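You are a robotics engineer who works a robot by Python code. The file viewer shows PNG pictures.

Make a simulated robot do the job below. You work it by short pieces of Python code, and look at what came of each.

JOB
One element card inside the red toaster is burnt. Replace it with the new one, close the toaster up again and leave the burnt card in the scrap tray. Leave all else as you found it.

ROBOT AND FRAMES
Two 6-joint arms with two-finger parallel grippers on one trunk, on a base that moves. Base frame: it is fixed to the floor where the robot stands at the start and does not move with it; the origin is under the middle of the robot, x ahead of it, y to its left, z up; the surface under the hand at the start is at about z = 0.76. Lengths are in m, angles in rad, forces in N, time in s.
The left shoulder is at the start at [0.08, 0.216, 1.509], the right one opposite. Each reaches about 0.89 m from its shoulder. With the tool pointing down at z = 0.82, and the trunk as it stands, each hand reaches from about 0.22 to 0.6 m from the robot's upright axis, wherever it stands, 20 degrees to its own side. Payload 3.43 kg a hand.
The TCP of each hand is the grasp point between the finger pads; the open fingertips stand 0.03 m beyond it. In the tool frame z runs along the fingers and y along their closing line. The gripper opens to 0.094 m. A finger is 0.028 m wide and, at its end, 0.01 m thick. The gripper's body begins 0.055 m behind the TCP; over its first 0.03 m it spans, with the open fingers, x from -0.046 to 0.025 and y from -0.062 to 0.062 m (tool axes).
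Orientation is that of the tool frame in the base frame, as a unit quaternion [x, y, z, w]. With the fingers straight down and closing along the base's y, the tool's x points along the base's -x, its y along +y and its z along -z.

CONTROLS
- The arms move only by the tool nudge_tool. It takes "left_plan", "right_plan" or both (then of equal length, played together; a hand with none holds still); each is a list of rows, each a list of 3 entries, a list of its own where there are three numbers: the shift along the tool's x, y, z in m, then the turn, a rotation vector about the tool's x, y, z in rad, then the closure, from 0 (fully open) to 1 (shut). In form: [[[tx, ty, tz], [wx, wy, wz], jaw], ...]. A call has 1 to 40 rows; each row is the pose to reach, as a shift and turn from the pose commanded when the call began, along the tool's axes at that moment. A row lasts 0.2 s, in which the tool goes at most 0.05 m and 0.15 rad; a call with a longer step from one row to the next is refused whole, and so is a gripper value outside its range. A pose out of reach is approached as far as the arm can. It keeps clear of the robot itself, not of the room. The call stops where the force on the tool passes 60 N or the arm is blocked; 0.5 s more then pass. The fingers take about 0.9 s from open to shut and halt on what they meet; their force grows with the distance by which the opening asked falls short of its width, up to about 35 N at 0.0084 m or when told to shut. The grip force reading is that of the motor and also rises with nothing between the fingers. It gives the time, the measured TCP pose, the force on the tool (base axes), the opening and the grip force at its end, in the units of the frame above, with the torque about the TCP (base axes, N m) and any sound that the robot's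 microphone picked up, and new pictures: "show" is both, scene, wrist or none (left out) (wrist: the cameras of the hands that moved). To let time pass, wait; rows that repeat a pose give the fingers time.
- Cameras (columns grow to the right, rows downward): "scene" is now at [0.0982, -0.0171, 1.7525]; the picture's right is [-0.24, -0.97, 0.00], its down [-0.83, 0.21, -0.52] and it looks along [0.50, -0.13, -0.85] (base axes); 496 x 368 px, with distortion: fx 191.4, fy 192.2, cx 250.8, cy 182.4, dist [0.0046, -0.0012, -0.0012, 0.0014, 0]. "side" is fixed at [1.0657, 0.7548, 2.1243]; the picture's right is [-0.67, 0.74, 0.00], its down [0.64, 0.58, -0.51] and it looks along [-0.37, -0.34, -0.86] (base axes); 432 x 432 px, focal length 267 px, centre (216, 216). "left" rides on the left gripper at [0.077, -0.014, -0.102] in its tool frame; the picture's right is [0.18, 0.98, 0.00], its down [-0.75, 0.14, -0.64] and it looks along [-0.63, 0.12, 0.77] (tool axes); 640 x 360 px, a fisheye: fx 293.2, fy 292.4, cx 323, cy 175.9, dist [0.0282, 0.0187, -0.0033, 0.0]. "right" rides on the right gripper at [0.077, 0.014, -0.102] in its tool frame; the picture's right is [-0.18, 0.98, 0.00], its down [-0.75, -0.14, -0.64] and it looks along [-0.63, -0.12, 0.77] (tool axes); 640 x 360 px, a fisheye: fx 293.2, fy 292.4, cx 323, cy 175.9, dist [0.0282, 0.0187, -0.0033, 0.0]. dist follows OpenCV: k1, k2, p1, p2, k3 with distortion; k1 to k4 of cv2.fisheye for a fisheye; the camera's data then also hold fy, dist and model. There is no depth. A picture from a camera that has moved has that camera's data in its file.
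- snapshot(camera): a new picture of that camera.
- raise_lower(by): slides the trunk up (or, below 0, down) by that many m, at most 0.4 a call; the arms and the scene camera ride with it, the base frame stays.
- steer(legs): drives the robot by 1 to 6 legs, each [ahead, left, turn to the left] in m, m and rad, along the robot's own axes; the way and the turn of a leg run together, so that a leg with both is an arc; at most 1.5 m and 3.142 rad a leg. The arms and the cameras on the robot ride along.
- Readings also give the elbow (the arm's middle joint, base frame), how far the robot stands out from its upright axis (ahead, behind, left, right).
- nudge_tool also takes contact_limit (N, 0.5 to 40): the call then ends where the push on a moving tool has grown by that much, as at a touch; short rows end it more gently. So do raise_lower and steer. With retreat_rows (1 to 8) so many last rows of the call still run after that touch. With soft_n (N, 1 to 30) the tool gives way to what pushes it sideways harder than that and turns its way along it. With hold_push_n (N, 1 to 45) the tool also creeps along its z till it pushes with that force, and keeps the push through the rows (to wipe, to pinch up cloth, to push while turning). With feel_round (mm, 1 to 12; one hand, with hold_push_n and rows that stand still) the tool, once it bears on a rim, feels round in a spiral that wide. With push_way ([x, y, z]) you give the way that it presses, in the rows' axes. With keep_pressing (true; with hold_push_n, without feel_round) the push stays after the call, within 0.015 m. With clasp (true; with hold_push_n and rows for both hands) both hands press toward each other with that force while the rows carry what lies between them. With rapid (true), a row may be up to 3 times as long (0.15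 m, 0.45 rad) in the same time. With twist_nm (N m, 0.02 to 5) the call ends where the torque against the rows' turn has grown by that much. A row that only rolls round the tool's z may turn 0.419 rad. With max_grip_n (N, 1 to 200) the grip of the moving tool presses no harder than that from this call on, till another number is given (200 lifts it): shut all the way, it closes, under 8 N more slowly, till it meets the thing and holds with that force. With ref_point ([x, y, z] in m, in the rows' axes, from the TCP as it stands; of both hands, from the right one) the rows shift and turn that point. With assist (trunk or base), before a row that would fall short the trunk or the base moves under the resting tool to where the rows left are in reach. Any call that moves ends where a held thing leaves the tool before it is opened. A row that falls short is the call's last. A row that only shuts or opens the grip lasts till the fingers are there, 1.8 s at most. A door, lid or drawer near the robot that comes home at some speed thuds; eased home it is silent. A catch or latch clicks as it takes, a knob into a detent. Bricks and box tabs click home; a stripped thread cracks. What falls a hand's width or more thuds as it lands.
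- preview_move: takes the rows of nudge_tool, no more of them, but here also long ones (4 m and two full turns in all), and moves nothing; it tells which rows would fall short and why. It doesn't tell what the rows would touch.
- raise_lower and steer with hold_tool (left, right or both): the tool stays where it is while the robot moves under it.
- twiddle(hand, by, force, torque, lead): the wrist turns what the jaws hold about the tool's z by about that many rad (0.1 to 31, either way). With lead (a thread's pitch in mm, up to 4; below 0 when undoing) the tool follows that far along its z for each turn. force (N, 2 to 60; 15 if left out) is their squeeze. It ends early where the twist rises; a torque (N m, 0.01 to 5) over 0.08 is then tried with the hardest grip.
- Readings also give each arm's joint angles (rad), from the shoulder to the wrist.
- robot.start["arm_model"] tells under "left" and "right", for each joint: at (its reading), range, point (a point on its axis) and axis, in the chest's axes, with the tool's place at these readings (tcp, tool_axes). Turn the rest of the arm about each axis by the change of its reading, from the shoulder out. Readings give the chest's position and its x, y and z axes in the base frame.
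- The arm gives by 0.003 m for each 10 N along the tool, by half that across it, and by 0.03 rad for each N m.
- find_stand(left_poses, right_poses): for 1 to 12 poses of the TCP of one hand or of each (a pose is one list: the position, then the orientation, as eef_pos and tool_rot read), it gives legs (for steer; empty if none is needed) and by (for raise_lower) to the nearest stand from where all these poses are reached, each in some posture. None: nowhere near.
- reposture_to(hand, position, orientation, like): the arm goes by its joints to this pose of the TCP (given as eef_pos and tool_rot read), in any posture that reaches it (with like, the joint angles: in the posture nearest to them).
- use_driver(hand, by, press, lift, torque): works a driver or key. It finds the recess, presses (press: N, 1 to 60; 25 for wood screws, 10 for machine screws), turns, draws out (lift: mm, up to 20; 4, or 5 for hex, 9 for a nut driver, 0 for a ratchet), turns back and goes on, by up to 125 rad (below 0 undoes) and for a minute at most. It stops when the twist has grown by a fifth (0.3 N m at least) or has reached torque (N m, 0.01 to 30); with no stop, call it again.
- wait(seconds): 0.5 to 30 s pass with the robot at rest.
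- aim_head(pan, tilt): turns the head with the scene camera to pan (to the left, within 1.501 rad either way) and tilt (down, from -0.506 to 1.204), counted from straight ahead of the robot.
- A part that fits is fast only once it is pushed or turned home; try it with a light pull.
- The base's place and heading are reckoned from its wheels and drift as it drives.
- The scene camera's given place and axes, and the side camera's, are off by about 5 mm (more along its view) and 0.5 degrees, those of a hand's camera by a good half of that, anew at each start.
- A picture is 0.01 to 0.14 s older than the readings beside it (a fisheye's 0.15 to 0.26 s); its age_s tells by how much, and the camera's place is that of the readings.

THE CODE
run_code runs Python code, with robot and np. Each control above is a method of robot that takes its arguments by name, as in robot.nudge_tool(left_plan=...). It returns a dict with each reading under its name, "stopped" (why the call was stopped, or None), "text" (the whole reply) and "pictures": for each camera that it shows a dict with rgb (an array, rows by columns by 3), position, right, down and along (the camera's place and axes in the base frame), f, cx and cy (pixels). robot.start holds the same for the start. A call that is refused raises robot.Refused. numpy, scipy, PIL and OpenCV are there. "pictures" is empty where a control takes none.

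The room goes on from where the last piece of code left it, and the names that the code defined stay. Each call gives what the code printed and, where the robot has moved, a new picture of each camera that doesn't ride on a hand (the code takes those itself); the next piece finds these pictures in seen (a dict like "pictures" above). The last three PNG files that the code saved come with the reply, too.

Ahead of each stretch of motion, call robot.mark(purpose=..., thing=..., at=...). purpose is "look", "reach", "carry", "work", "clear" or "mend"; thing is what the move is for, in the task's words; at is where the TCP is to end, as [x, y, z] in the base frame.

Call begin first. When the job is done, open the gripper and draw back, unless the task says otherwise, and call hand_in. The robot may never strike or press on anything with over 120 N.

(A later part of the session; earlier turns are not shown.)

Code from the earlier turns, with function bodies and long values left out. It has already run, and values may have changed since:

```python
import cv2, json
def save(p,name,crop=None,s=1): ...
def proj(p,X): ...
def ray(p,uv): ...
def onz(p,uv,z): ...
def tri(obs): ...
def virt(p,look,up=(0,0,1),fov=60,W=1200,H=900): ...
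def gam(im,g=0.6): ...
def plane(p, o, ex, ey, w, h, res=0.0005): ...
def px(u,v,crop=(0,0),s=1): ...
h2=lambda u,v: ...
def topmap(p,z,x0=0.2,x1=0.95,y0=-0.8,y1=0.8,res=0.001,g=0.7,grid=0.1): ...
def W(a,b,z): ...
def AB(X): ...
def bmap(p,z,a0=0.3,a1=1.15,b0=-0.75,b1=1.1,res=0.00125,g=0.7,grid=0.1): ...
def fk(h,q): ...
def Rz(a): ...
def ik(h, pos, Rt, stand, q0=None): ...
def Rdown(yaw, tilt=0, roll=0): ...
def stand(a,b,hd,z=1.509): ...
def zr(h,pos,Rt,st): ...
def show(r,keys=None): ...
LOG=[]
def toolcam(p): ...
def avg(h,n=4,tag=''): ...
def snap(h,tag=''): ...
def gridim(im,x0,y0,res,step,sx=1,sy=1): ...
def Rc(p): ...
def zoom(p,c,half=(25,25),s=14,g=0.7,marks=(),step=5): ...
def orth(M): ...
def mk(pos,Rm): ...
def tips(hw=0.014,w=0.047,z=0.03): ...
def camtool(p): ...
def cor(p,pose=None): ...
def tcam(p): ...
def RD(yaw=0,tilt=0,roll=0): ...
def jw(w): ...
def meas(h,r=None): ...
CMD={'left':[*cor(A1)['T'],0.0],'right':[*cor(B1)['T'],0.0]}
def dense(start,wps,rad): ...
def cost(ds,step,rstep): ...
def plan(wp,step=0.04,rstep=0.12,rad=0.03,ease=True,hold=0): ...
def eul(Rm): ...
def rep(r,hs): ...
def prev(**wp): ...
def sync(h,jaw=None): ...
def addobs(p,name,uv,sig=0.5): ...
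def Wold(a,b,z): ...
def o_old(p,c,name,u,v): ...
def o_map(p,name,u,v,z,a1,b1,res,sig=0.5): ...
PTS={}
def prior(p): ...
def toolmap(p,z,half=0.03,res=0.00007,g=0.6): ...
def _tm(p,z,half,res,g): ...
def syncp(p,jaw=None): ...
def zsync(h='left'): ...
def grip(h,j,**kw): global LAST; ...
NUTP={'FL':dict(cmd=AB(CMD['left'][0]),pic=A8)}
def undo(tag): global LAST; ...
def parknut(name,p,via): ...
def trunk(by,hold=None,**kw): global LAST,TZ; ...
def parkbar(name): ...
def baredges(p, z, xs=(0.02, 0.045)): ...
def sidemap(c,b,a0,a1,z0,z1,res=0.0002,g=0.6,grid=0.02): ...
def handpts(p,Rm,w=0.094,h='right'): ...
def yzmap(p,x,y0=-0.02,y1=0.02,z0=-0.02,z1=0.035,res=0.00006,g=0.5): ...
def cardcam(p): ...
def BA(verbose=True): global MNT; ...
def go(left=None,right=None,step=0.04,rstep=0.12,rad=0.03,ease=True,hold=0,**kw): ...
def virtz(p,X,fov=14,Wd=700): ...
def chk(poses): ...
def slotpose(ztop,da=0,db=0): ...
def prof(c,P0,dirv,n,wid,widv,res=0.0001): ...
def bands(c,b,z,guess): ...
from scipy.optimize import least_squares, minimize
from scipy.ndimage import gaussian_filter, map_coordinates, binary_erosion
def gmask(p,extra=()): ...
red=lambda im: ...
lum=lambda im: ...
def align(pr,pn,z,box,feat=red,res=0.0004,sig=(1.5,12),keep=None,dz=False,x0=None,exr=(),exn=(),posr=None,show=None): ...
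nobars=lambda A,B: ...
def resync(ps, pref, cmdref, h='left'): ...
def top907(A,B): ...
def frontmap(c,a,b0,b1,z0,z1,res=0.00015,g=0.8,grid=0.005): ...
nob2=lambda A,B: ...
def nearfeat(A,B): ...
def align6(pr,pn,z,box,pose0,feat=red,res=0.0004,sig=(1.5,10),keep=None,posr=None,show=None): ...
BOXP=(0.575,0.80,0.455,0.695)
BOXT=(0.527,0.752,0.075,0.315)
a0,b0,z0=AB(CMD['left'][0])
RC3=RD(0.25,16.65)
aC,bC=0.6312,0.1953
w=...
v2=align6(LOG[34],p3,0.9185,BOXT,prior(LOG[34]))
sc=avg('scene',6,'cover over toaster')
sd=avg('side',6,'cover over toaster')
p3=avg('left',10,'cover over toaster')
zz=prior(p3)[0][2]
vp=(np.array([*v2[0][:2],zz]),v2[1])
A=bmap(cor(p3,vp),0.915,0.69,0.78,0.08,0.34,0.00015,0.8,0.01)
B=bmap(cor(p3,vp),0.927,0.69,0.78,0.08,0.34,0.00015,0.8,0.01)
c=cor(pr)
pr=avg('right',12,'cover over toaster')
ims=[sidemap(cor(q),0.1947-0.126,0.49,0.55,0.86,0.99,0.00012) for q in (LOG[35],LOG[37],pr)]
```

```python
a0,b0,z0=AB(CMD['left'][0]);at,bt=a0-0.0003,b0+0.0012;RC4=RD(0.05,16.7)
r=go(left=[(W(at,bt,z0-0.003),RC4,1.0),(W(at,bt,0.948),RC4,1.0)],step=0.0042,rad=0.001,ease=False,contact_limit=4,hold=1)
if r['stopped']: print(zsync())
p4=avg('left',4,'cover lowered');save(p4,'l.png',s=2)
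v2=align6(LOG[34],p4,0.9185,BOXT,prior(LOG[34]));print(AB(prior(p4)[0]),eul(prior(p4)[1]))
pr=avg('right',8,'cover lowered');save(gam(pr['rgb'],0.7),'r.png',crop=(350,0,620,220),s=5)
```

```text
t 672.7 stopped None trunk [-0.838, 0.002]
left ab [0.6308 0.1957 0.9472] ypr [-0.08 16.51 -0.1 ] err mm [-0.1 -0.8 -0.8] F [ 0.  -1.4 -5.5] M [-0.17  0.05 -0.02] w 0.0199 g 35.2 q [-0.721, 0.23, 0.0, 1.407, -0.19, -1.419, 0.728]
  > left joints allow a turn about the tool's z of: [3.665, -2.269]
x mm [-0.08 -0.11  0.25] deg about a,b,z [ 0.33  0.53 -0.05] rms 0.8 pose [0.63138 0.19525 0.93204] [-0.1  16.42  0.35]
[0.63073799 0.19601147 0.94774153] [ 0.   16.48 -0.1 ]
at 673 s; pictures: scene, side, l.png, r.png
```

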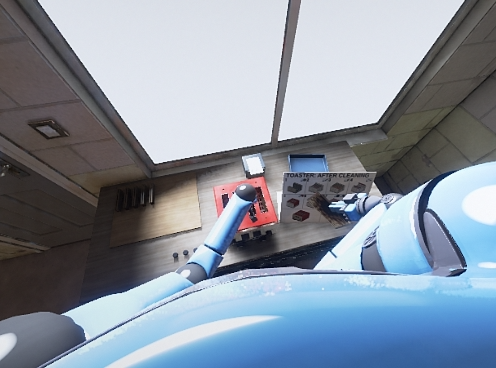

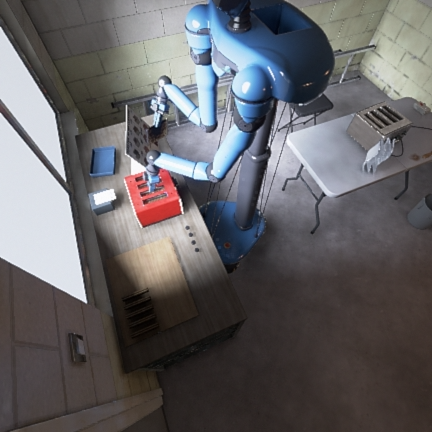

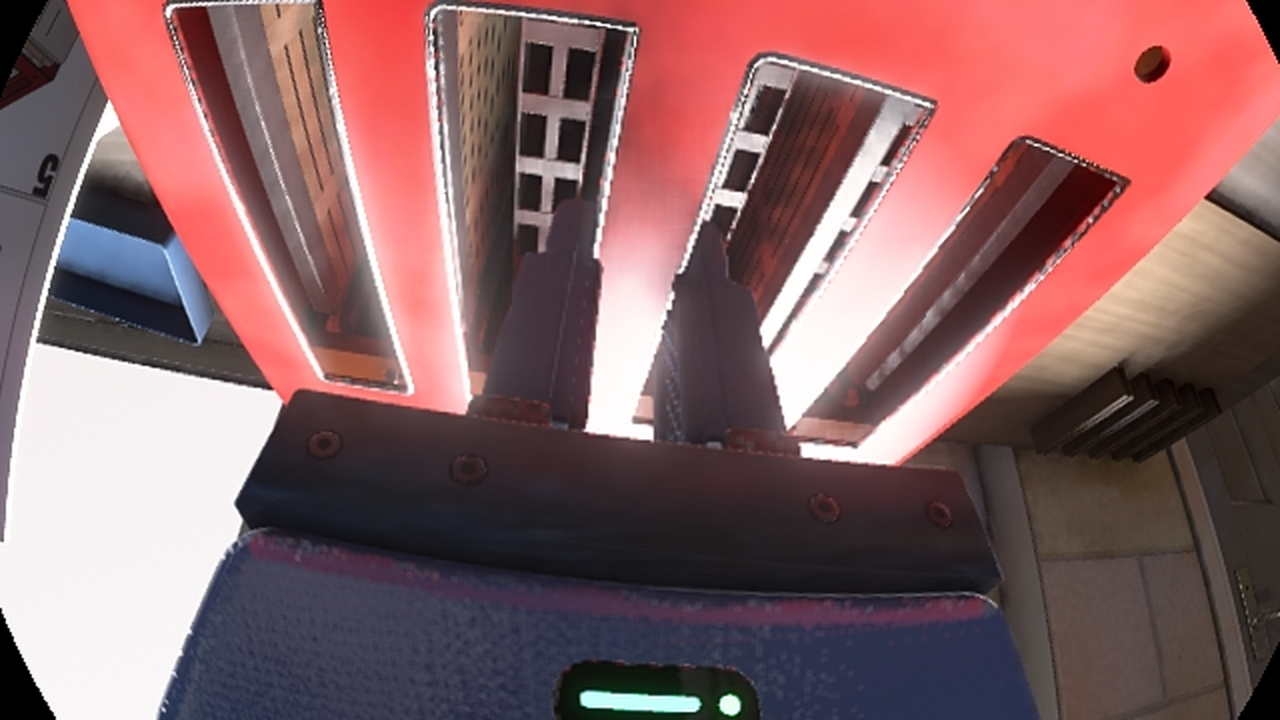

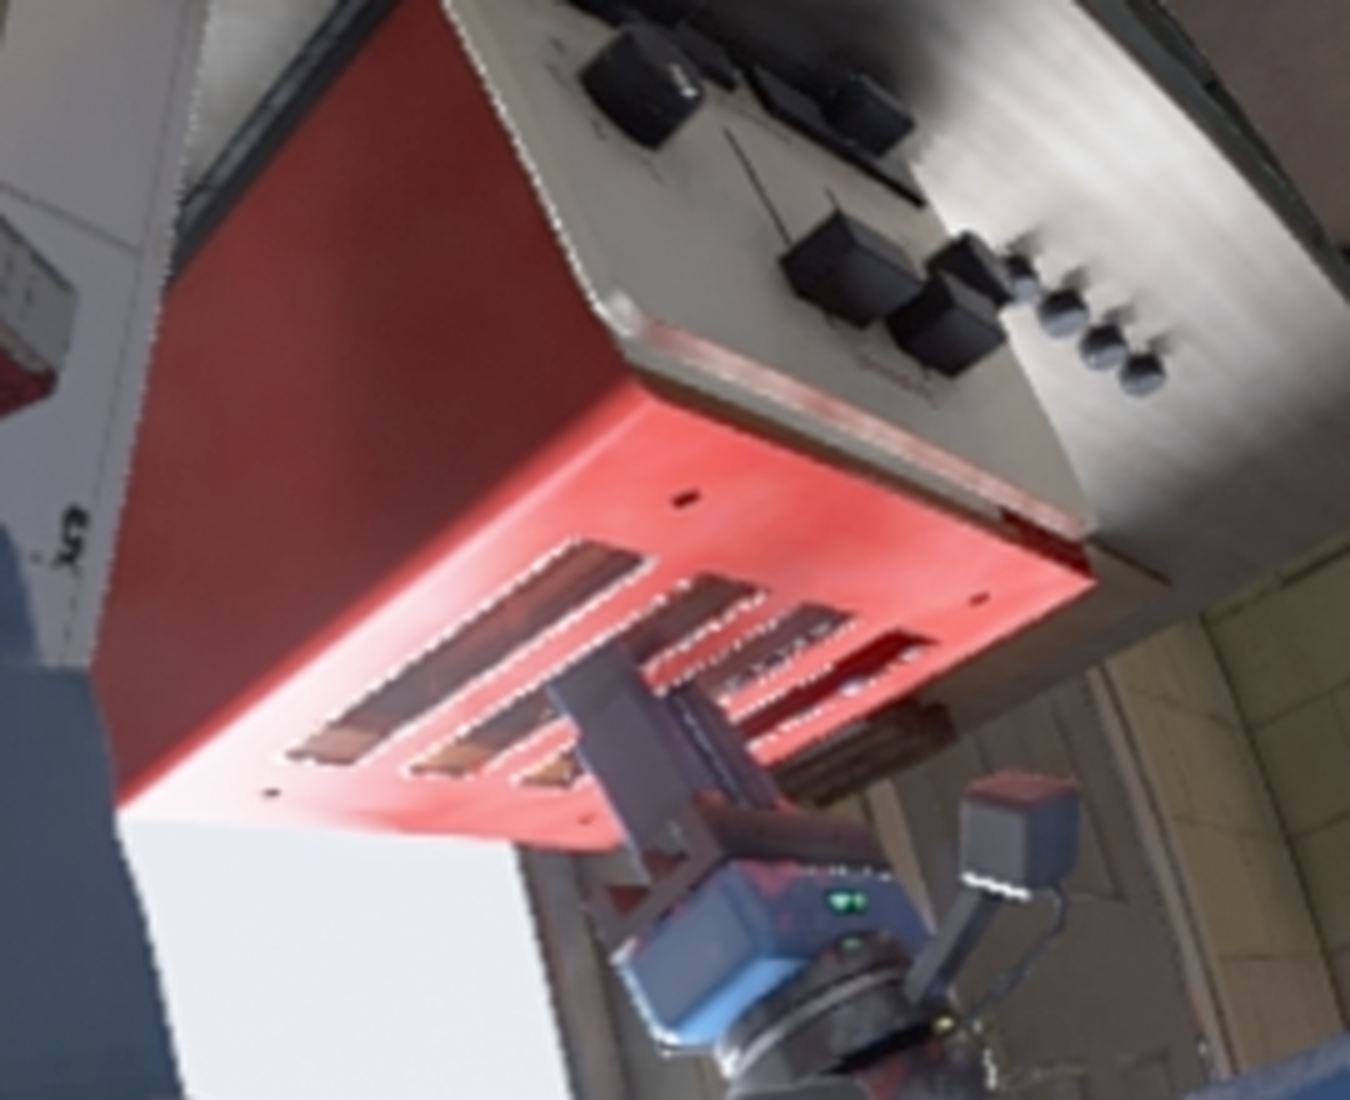

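```python
a0,b0,z0=AB(CMD['left'][0]);at,bt=a0+0.0004,b0-0.0009
r=go(left=[(W(at,bt,z0-0.0012),RC4,1.0),(W(at,bt,0.927),RC4,1.0)],step=0.0015,rad=0.0003,ease=False,contact_limit=8)
if r['stopped']: print(zsync())
p5=avg('left',4,'cover seated');save(p5,'l.png',s=2)
v2=align6(LOG[34],p5,0.9185,BOXT,prior(LOG[34]));print(AB(prior(p5)[0]),eul(prior(p5)[1]))
pr=avg('right',8,'cover seated');save(gam(pr['rgb'],0.7),'r.png',crop=(350,0,620,220),s=5)
```

```text
t 676.3 stopped stopped in row 15 (left hand): the force on the tool changed by as much as was asked; the commanded pose now lies on the row's line, as far along as the tool got trunk [-0.838, 0.002]
left ab [0.6291 0.1948 0.9329] ypr [-0.15 16.53  0.39] err mm [-2.2 -0.8  5.9] F [ 0.3 -0.7 -5.3] M [ 0.02 -0.05 -0.06] w 0.0199 g 35.1 q [-0.724, 0.236, 0.0, 1.346, -0.197, -1.37, 0.742]
  > left joints allow a turn about the tool's z of: [3.665, -2.269]
  > stopped in row 15 (left hand): the force on the tool changed by as much as was asked; the commanded pose now lies on the row's line, as far along as the tool got
0.9324995148055565
x mm [-0.07 -0.06  0.12] deg about a,b,z [ 0.29  0.34 -0.04] rms 0.31 pose [0.63139 0.1953  0.93191] [-0.08 16.61  0.31]
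[0.62996913 0.194772   0.93249951] [-0.15 16.52  0.37]
at 676 s; pictures: scene, side, l.png, r.png
```

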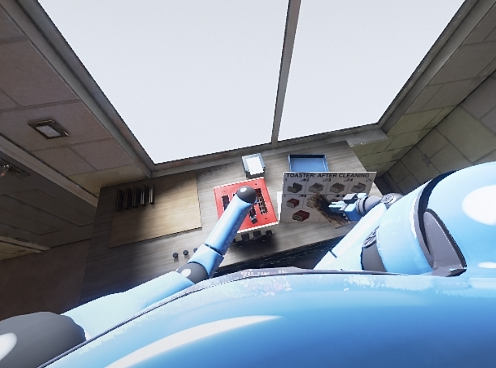

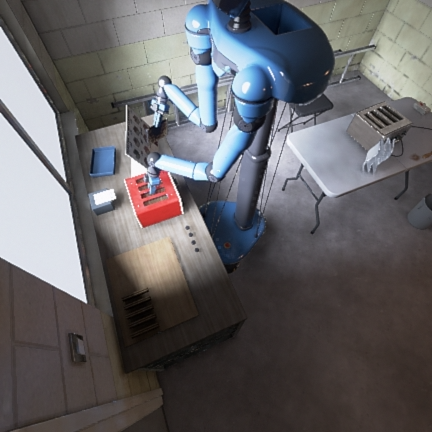

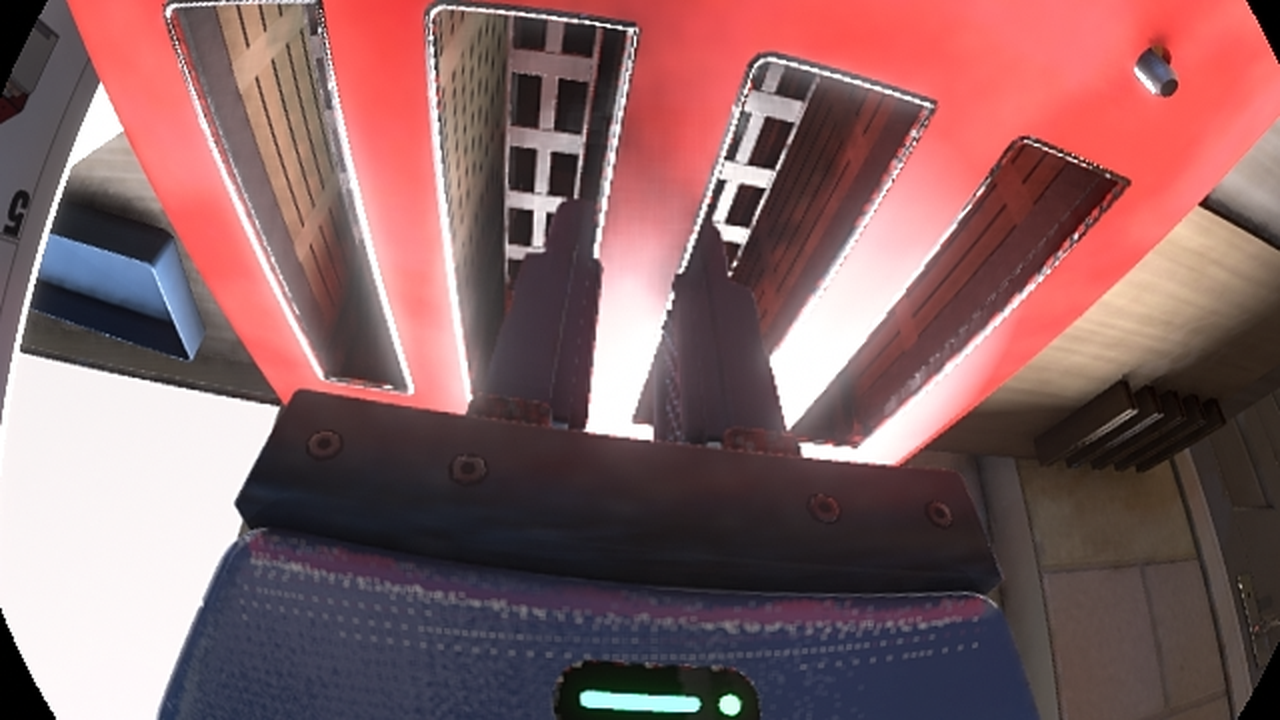

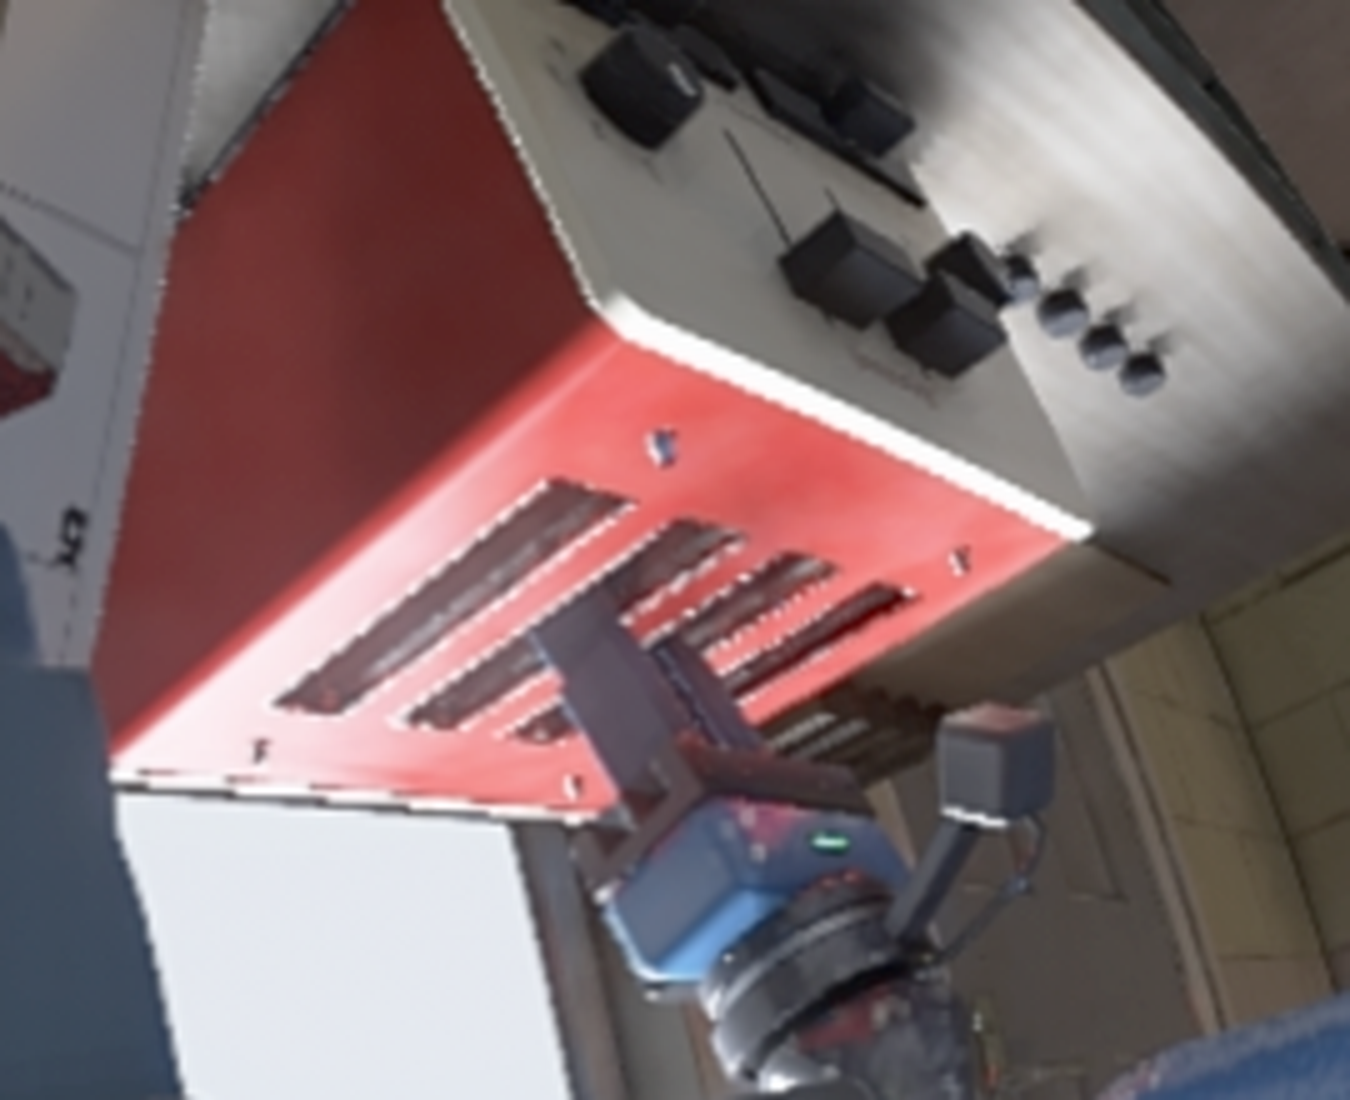

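```python
a0,b0,z0=AB(CMD['left'][0]);R0=CMD['left'][1]
robot.mark(purpose='clear',thing='red cover on the toaster',at=W(a0,b0,0.99).tolist())
grip('left',jw(0.034))
pcs=avg('left',4,'cover let go')
align6(LOG[33],pcs,0.9185,BOXT,prior(LOG[33]));print(AB(prior(pcs)[0]),eul(prior(pcs)[1]))
NPOS={'FL':(0.5195,0.570),'NL':(0.5194,0.5208),'NR':(0.518,0.4695),'FR':(0.5187,0.4198)}
RN=RD(0.3,0.2)
w=[(W(a0,b0,0.985),RD(0.1,14),jw(0.034)),(W(0.57,0.40,0.995),RD(0.2,5),jw(0.038)),(W(*NPOS['FL'],0.90),RN,jw(0.038)),(W(*NPOS['FL'],0.818),RN,jw(0.038))]
prev(left=w)
robot.mark(purpose='reach',thing='first thumb nut on the bench',at=W(*NPOS['FL'],0.793).tolist())
go(left=w,step=0.04,rad=0.035,hold=1)
p=avg('left',4,'FL nut hover');save(p,'l.png',s=2)
zt=prior(p)[0][2]-0.774;print(AB(prior(p)[0]),eul(prior(p)[1]))
save(np.hstack([toolmap(p,zt),toolmap(NUTP['NL']['pic'],0.0165)]),'s.png')
pr=avg('right',8,'cover let go');save(gam(pr['rgb'],0.7),'r.png',crop=(350,0,620,220),s=5)
```

```text
t 677.1 stopped None trunk [-0.838, 0.002]
left ab [0.6295 0.1947 0.9326] ypr [-0.15 16.53  0.39] err mm [-1.8 -0.9  0.1] F [ 0.2  0.4 -0.6] M [-0.02  0.    0.  ] w 0.0338 g 0.0 q [-0.724, 0.239, 0.0, 1.342, -0.197, -1.368, 0.74]
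  > left joints allow a turn about the tool's z of: [3.665, -2.269]
x mm [ 0.16 -1.04 -0.5 ] deg about a,b,z [ 0.23  0.32 -0.01] rms 0.29 pose [0.63143 0.19465 0.93159] [-0.04 16.62  0.31]
[0.63034935 0.19465942 0.93225067] [-0.15 16.52  0.37]
15 rows every row is in reach
t 680.5 stopped None trunk [-0.838, 0.002]
left ab [0.5191 0.5699 0.8189] ypr [0.29 0.22 0.05] err mm [-0.4 -0.1  0.9] F [-0.5 -0.8 -0.1] M [ 0.03 -0.03 -0.02] w 0.0377 g 0.1 q [0.298, -0.126, 0.0, 1.435, 0.0, -1.304, -0.295]
  > left joints allow a turn about the tool's z of: [2.618, -3.142]
[0.51914297 0.57057424 0.81899245] [0.33 0.24 0.09]
at 680 s; pictures: scene, side, l.png, s.png, r.png
```

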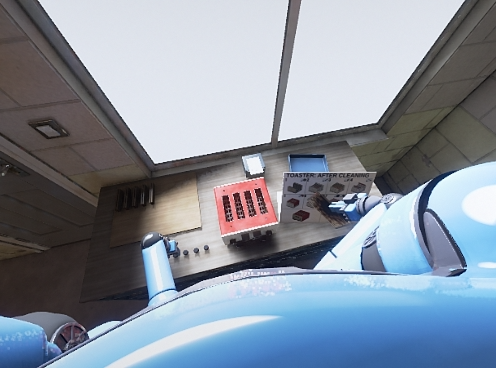

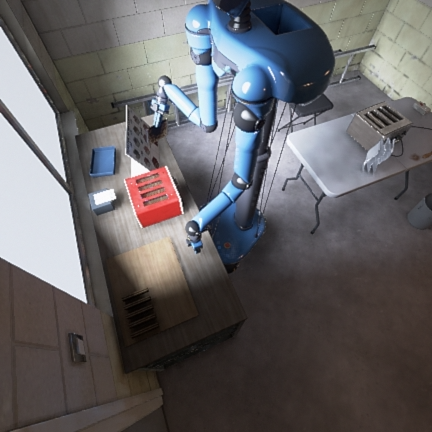

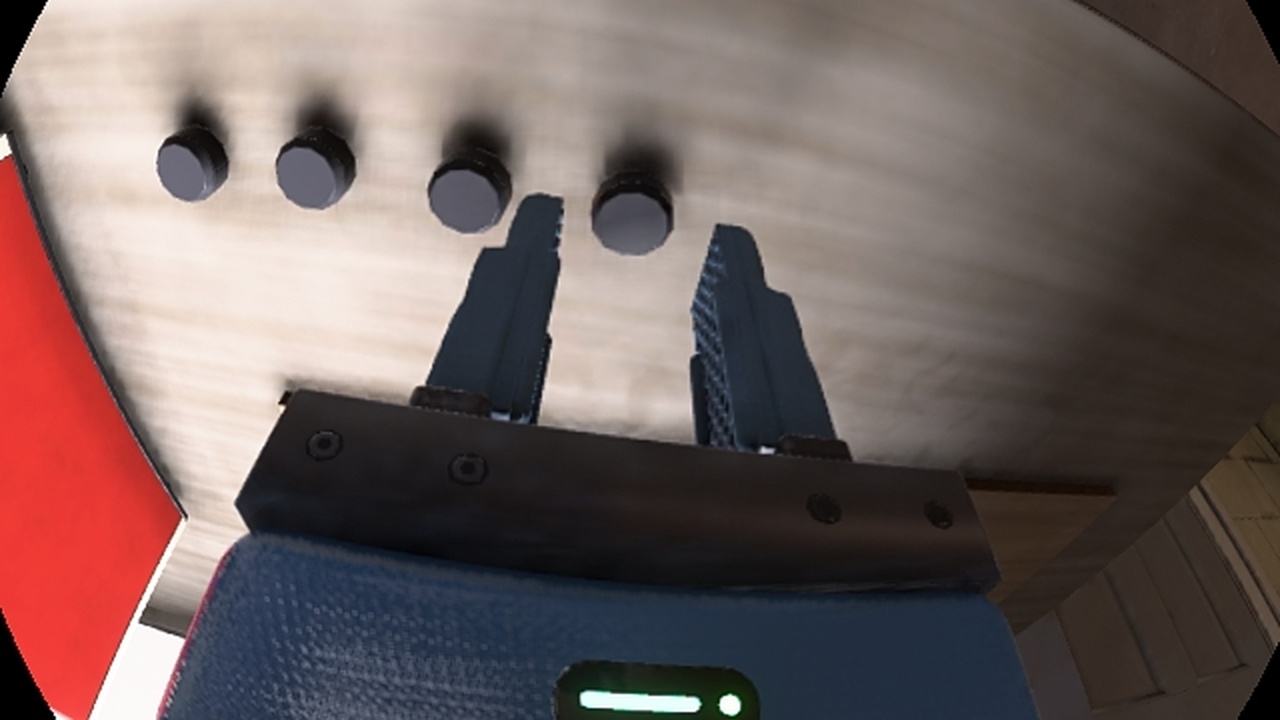

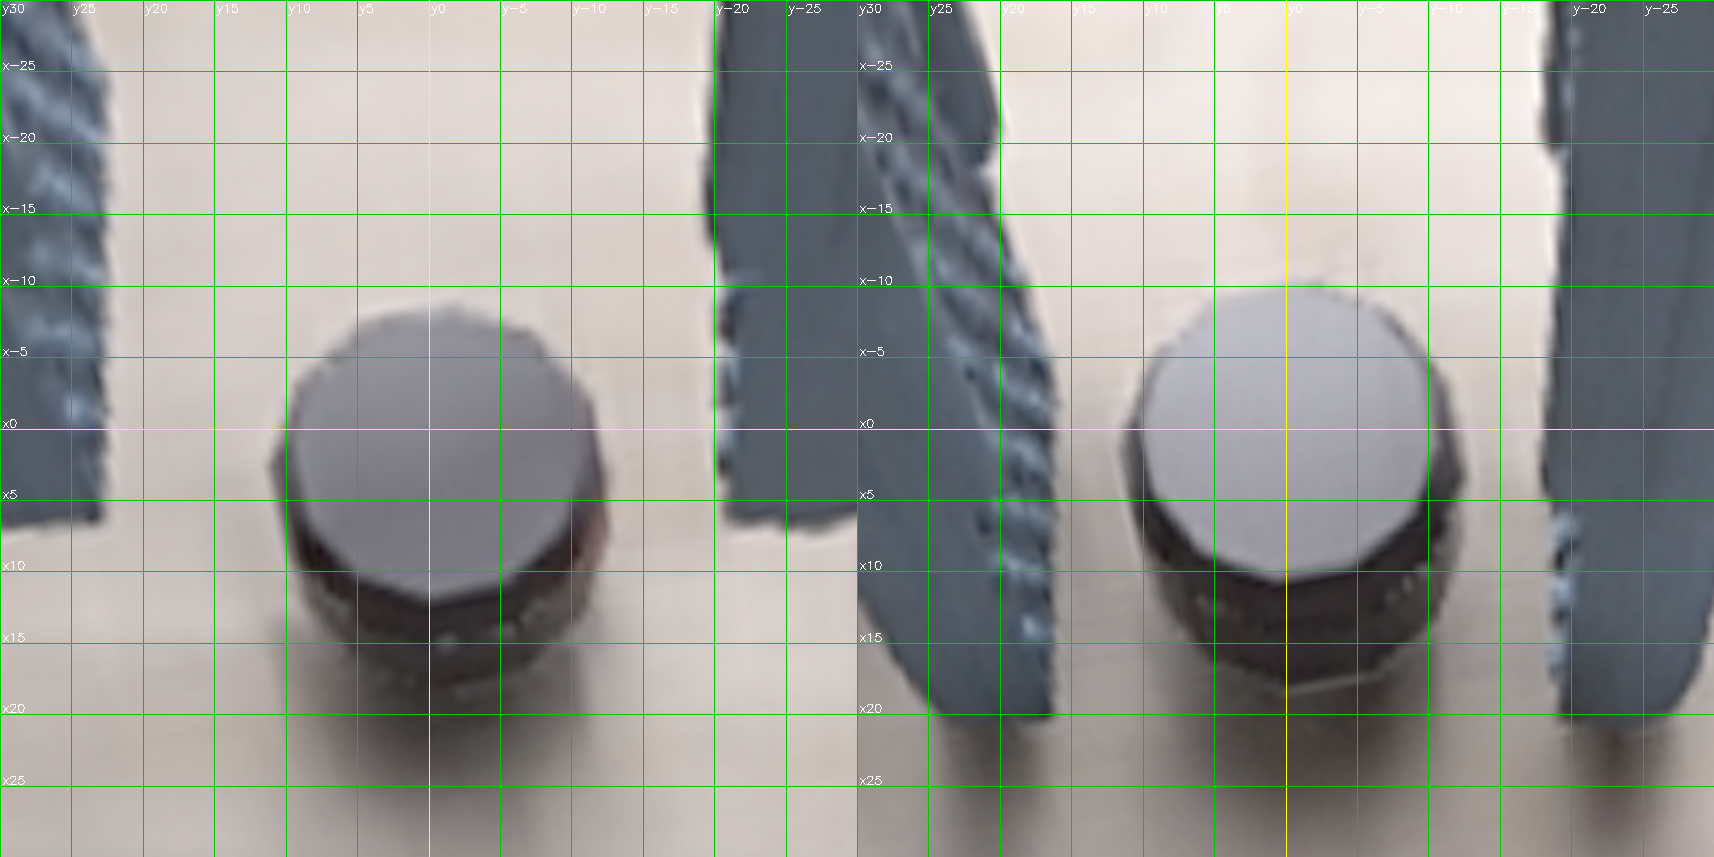

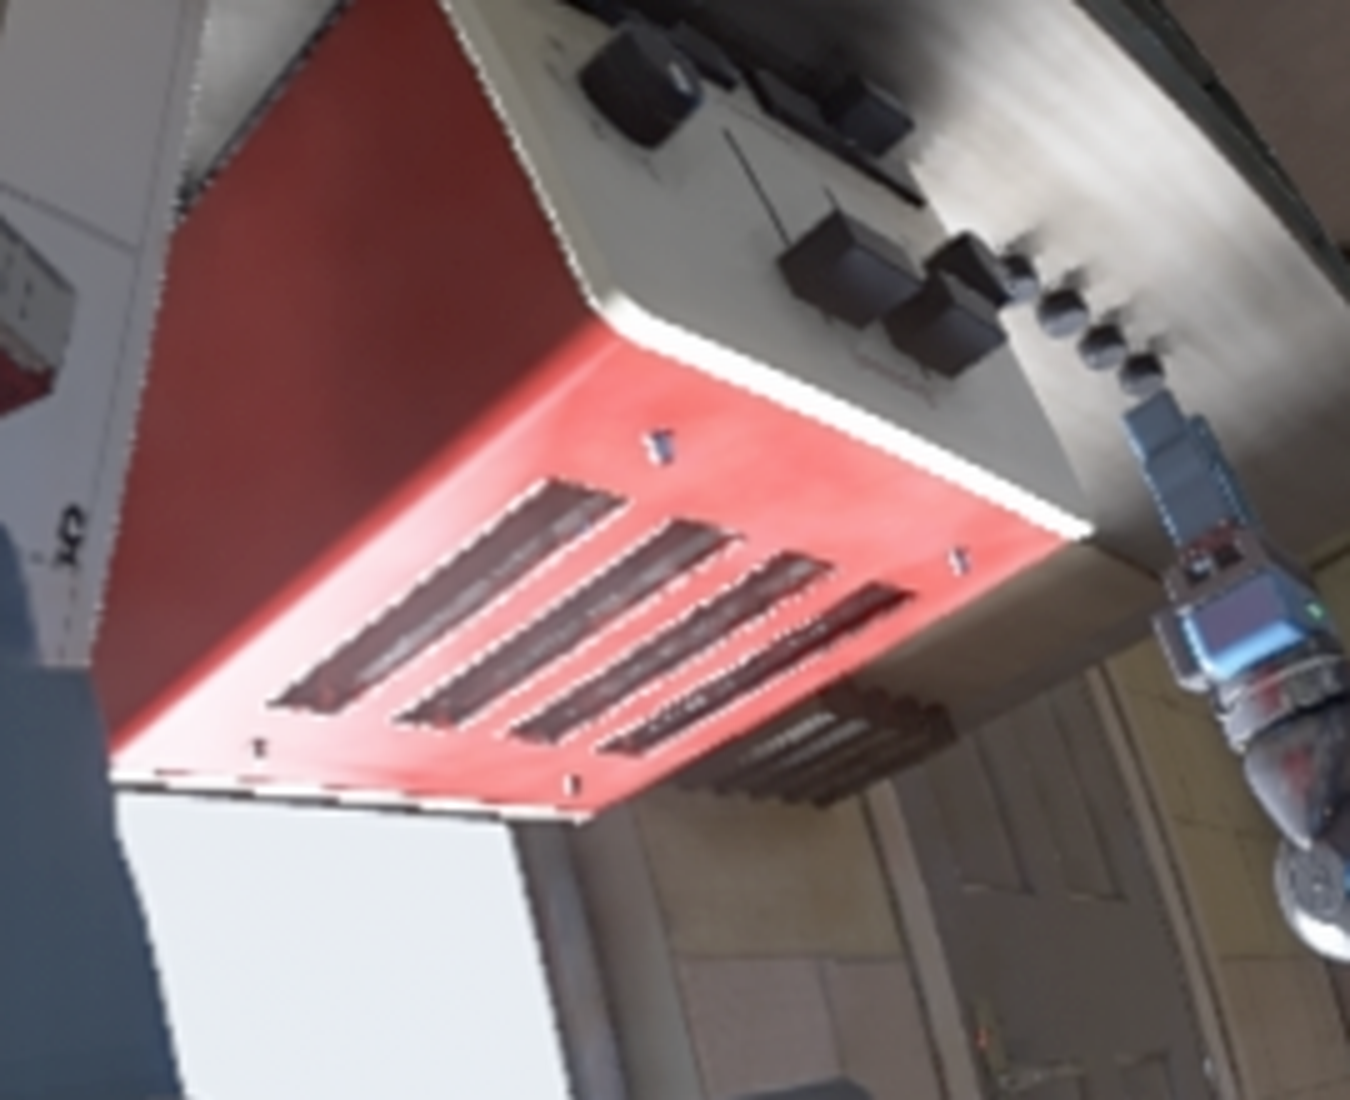

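```python
def nutfit(p,z,c0=(0,0),show=None,rng=0.004):
    res=0.0001;half=0.02
    im=plane(tcam(p),(c0[0]-half,c0[1]+half,z),(0,-1,0),(1,0,0),2*half,2*half,res)
    L=np.log(im.astype(float)+12)
    gx=gaussian_filter(L,(2.5,2.5,0),order=(1,0,0));gy=-gaussian_filter(L,(2.5,2.5,0),order=(0,1,0))
    k=np.repeat(np.arange(12),7);s=np.tile(np.linspace(-0.8,0.8,7),12)
    def pts(x):
        an=x[3]+k*np.pi/6;n=np.stack([np.cos(an),np.sin(an)],1);t=np.stack([-np.sin(an),np.cos(an)],1)
        return x[:2]+x[2]*(n+t*(s*np.tan(np.pi/12))[:,None]),n
    def sc(x):
        P,n=pts(x);rc=[(P[:,0]*1e-3-c0[0]+half)/res,(c0[1]+half-P[:,1]*1e-3)/res]
        g=np.stack([map_coordinates(gx[...,c],rc,order=1)*n[:,0]+map_coordinates(gy[...,c],rc,order=1)*n[:,1] for c in range(3)],1)
        return -np.sqrt(np.linalg.norm(g,axis=1)).mean()
    cand=[np.array([c0[0]*1e3+u,c0[1]*1e3+v,10.1,ph]) for u in np.arange(-rng,rng+1e-9,0.0005)*1e3 for v in np.arange(-rng,rng+1e-9,0.0005)*1e3 for ph in(0,0.175,0.35)]
    x=min(cand,key=sc);x=minimize(lambda x:sc(x)+0.003*(x[2]-10.1)**2,x,method='Nelder-Mead',options=dict(initial_simplex=np.vstack([x,x+np.diag([.3,.3,.15,.08])]),xatol=0.005,fatol=1e-7)).x
    print('nut x,y mm',np.round(x[:2],2),'flat radius',round(x[2],2),'phase',round(np.degrees(x[3])%30,1))
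    o=cv2.resize(gam(im,0.6),None,fx=2,fy=2)
    for P in pts(x)[0]: cv2.circle(o,(int((c0[1]+half-P[1]*1e-3)/res*2),int((P[0]*1e-3-c0[0]+half)/res*2)),1,(0,255,0),-1)
    cv2.drawMarker(o,(int((c0[1]+half)/res*2),int((half-c0[0])/res*2)),(255,255,0),0,20,1)
    return x,o
xr,o0=nutfit(NUTP['NL']['pic'],0.0165);xh,o1=nutfit(p,0.0448)
a0,b0,z0=AB(CMD['left'][0])
da=-np.clip(xh[0]-0.2,-3,3)*1e-3;db=np.clip(xh[1],-3,3)*1e-3
go(left=[(W(a0+da,b0+db,0.81),RN,jw(0.038)),(W(a0+da,b0+db,0.7925),RN,jw(0.036))],step=0.012,rad=0.002,hold=1)
grip('left',1.0)
pn=avg('left',4,'FL nut gripped');zt=prior(pn)[0][2]-0.774;print(zt)
xg,o2=nutfit(pn,zt)
save(np.hstack([o0,o1,o2]),'s.png',s=0.75)
```

```text
nut x,y mm [ 0.33 -0.23] flat radius 10.12 phase 19.1
nut x,y mm [ 1.66 -0.55] flat radius 10.19 phase 20.6
t 682.0 stopped None trunk [-0.838, 0.002]
left ab [0.5181 0.5691 0.793 ] ypr [0.29 0.11 0.02] err mm [ 0.1 -0.4  0.5] F [-0.3  0.3  0.1] M [ 0.01 -0.03 -0.02] w 0.0368 g 0.1 q [0.298, -0.099, 0.0, 1.321, 0.0, -1.218, -0.293]
  > left joints allow a turn about the tool's z of: [2.618, -3.316]
t 682.8 stopped None trunk [-0.838, 0.002]
left ab [0.5184 0.5691 0.7927] ypr [0.29 0.09 0.14] err mm [ 0.3 -0.4  0.2] F [-0.1  0.2  0.1] M [-0.01 -0.   -0.01] w 0.0237 g 34.8 q [0.298, -0.098, 0.0, 1.319, 0.0, -1.218, -0.293]
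  > left joints allow a turn about the tool's z of: [2.618, -3.316]
0.018831288695813075
nut x,y mm [-1.27 -0.03] flat radius 10.02 phase 19.0
at 683 s; pictures: scene, side, s.png
```

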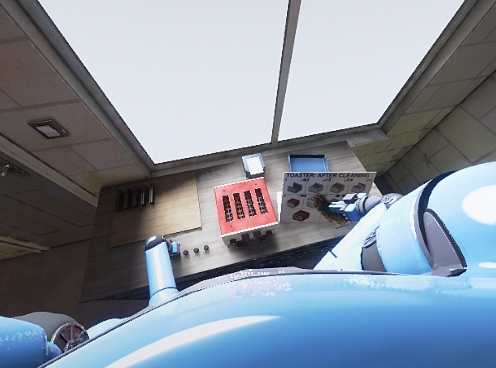

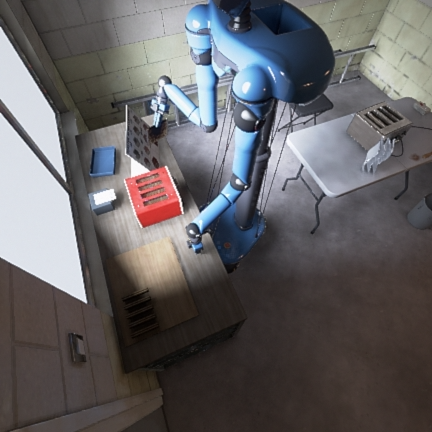

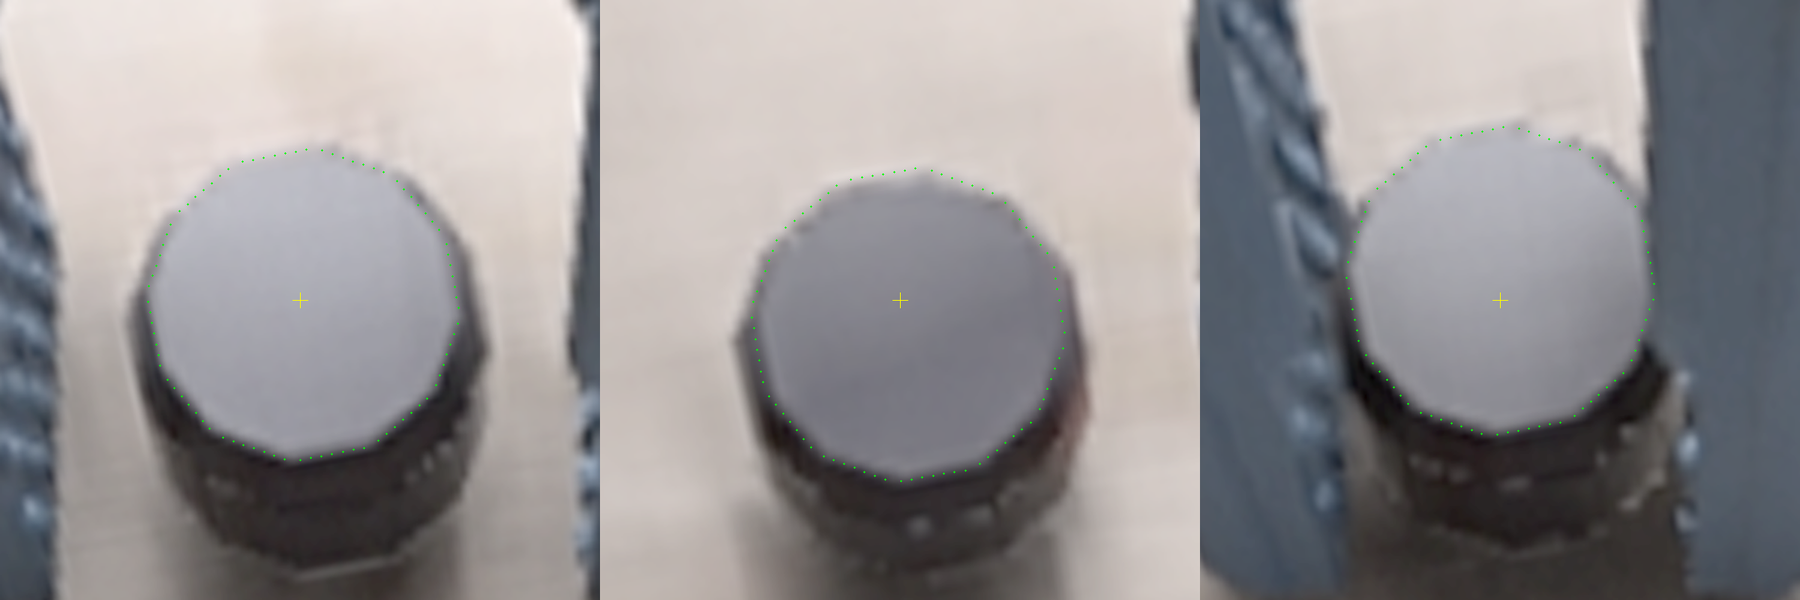

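```python
os_=[]
for q in (p,pn):
    t,Rt=prior(q);zt=t[2]-0.774
    for nm in('NR','FR'):
        c0=Rt.T@(W(*NPOS[nm],0.774)-t);x,o=nutfit(q,c0[2],c0[:2]);os_.append(o)
        print(q['tag'],nm,np.round(AB(t+Rt@np.array([x[0]*1e-3,x[1]*1e-3,c0[2]])),4))
save(np.hstack(os_),'s.png',s=0.6)
for i in (4,6,8,15,16,17,18,20,21,22,23,26,27,30):
    q=LOG[i];print(i,q['tag'],np.round(AB(prior(q)[0]),4),eul(prior(q)[1]),q['w'])
os_=[]
for i,z in ((15,0.016),(17,0.0165),(18,0.0165),(22,0.0165),(23,0.0165),(30,0.0165)):
    x,o=nutfit(LOG[i],z);os_.append(o)
save(np.vstack([np.hstack(os_[:3]),np.hstack(os_[3:])]),'r.png',s=0.6)
save(pn,'l.png',s=2)
```

```text
nut x,y mm [  3.63 -98.44] flat radius 10.0 phase 1.1
FL nut hover NR [0.5163 0.4722 0.774 ]
nut x,y mm [   2.56 -146.69] flat radius 9.88 phase 15.4
FL nut hover FR [0.5176 0.4239 0.774 ]
nut x,y mm [  0.67 -99.85] flat radius 10.03 phase 0.4
FL nut gripped NR [0.5181 0.4693 0.774 ]
nut x,y mm [  -0.67 -148.85] flat radius 10.08 phase 15.1
FL nut gripped FR [0.5197 0.4203 0.774 ]
4 FL down [0.7288 0.2751 0.9515] [ 0.04  0.18 -0.08] 0.0322
6 FL undone [0.7291 0.275  0.955 ] [129.44   0.74  -0.43] 0.0583
8 FL undone2 [0.7289 0.276  0.9633] [129.83   0.98   0.24] 0.0242
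15 NL down [0.5429 0.2755 0.9511] [-2.497e+01 -2.000e-02 -0.000e+00] 0.0321
16 NL off [0.542  0.2753 0.9603] [ 1.1562e+02  1.0000e-02 -2.5000e-01] 0.0234
17 firm [0.5422 0.2751 0.9601] [ 1.1562e+02  2.0000e-02 -2.5000e-01] 0.0234
18 carried [0.5197 0.5211 0.805 ] [ 0.04 -0.18  0.1 ] 0.0233
20 NR down [0.5433 0.1148 0.9518] [-44.89  -0.19  -0.1 ] 0.0342
21 NR off [0.5434 0.1145 0.961 ] [94.84  0.39 -0.36] 0.0242
22 firm [0.542  0.1147 0.9618] [94.83  0.32 -0.4 ] 0.0235
23 carried [0.5176 0.4687 0.8046] [ 0.26 -0.19 -0.08] 0.0235
26 FR down [0.7278 0.115  0.9519] [-8.998e+01 -7.000e-02  1.200e-01] 0.035
27 FR off [0.7284 0.113  0.9614] [ 1.1021e+02  2.7000e-01 -4.0000e-02] 0.024
30 carried [0.5189 0.4207 0.7996] [ 0.17 -0.09  0.2 ] 0.024
nut x,y mm [1.6  0.06] flat radius 9.99 phase 18.4
nut x,y mm [0.01 0.17] flat radius 9.85 phase 20.8
nut x,y mm [0.07 0.01] flat radius 10.04 phase 18.7
nut x,y mm [0.79 0.05] flat radius 9.85 phase 7.3
nut x,y mm [ 0.7  -0.07] flat radius 9.99 phase 0.3
nut x,y mm [ 0.43 -0.15] flat radius 10.1 phase 16.0
at 683 s; pictures: s.png, r.png, l.png
```

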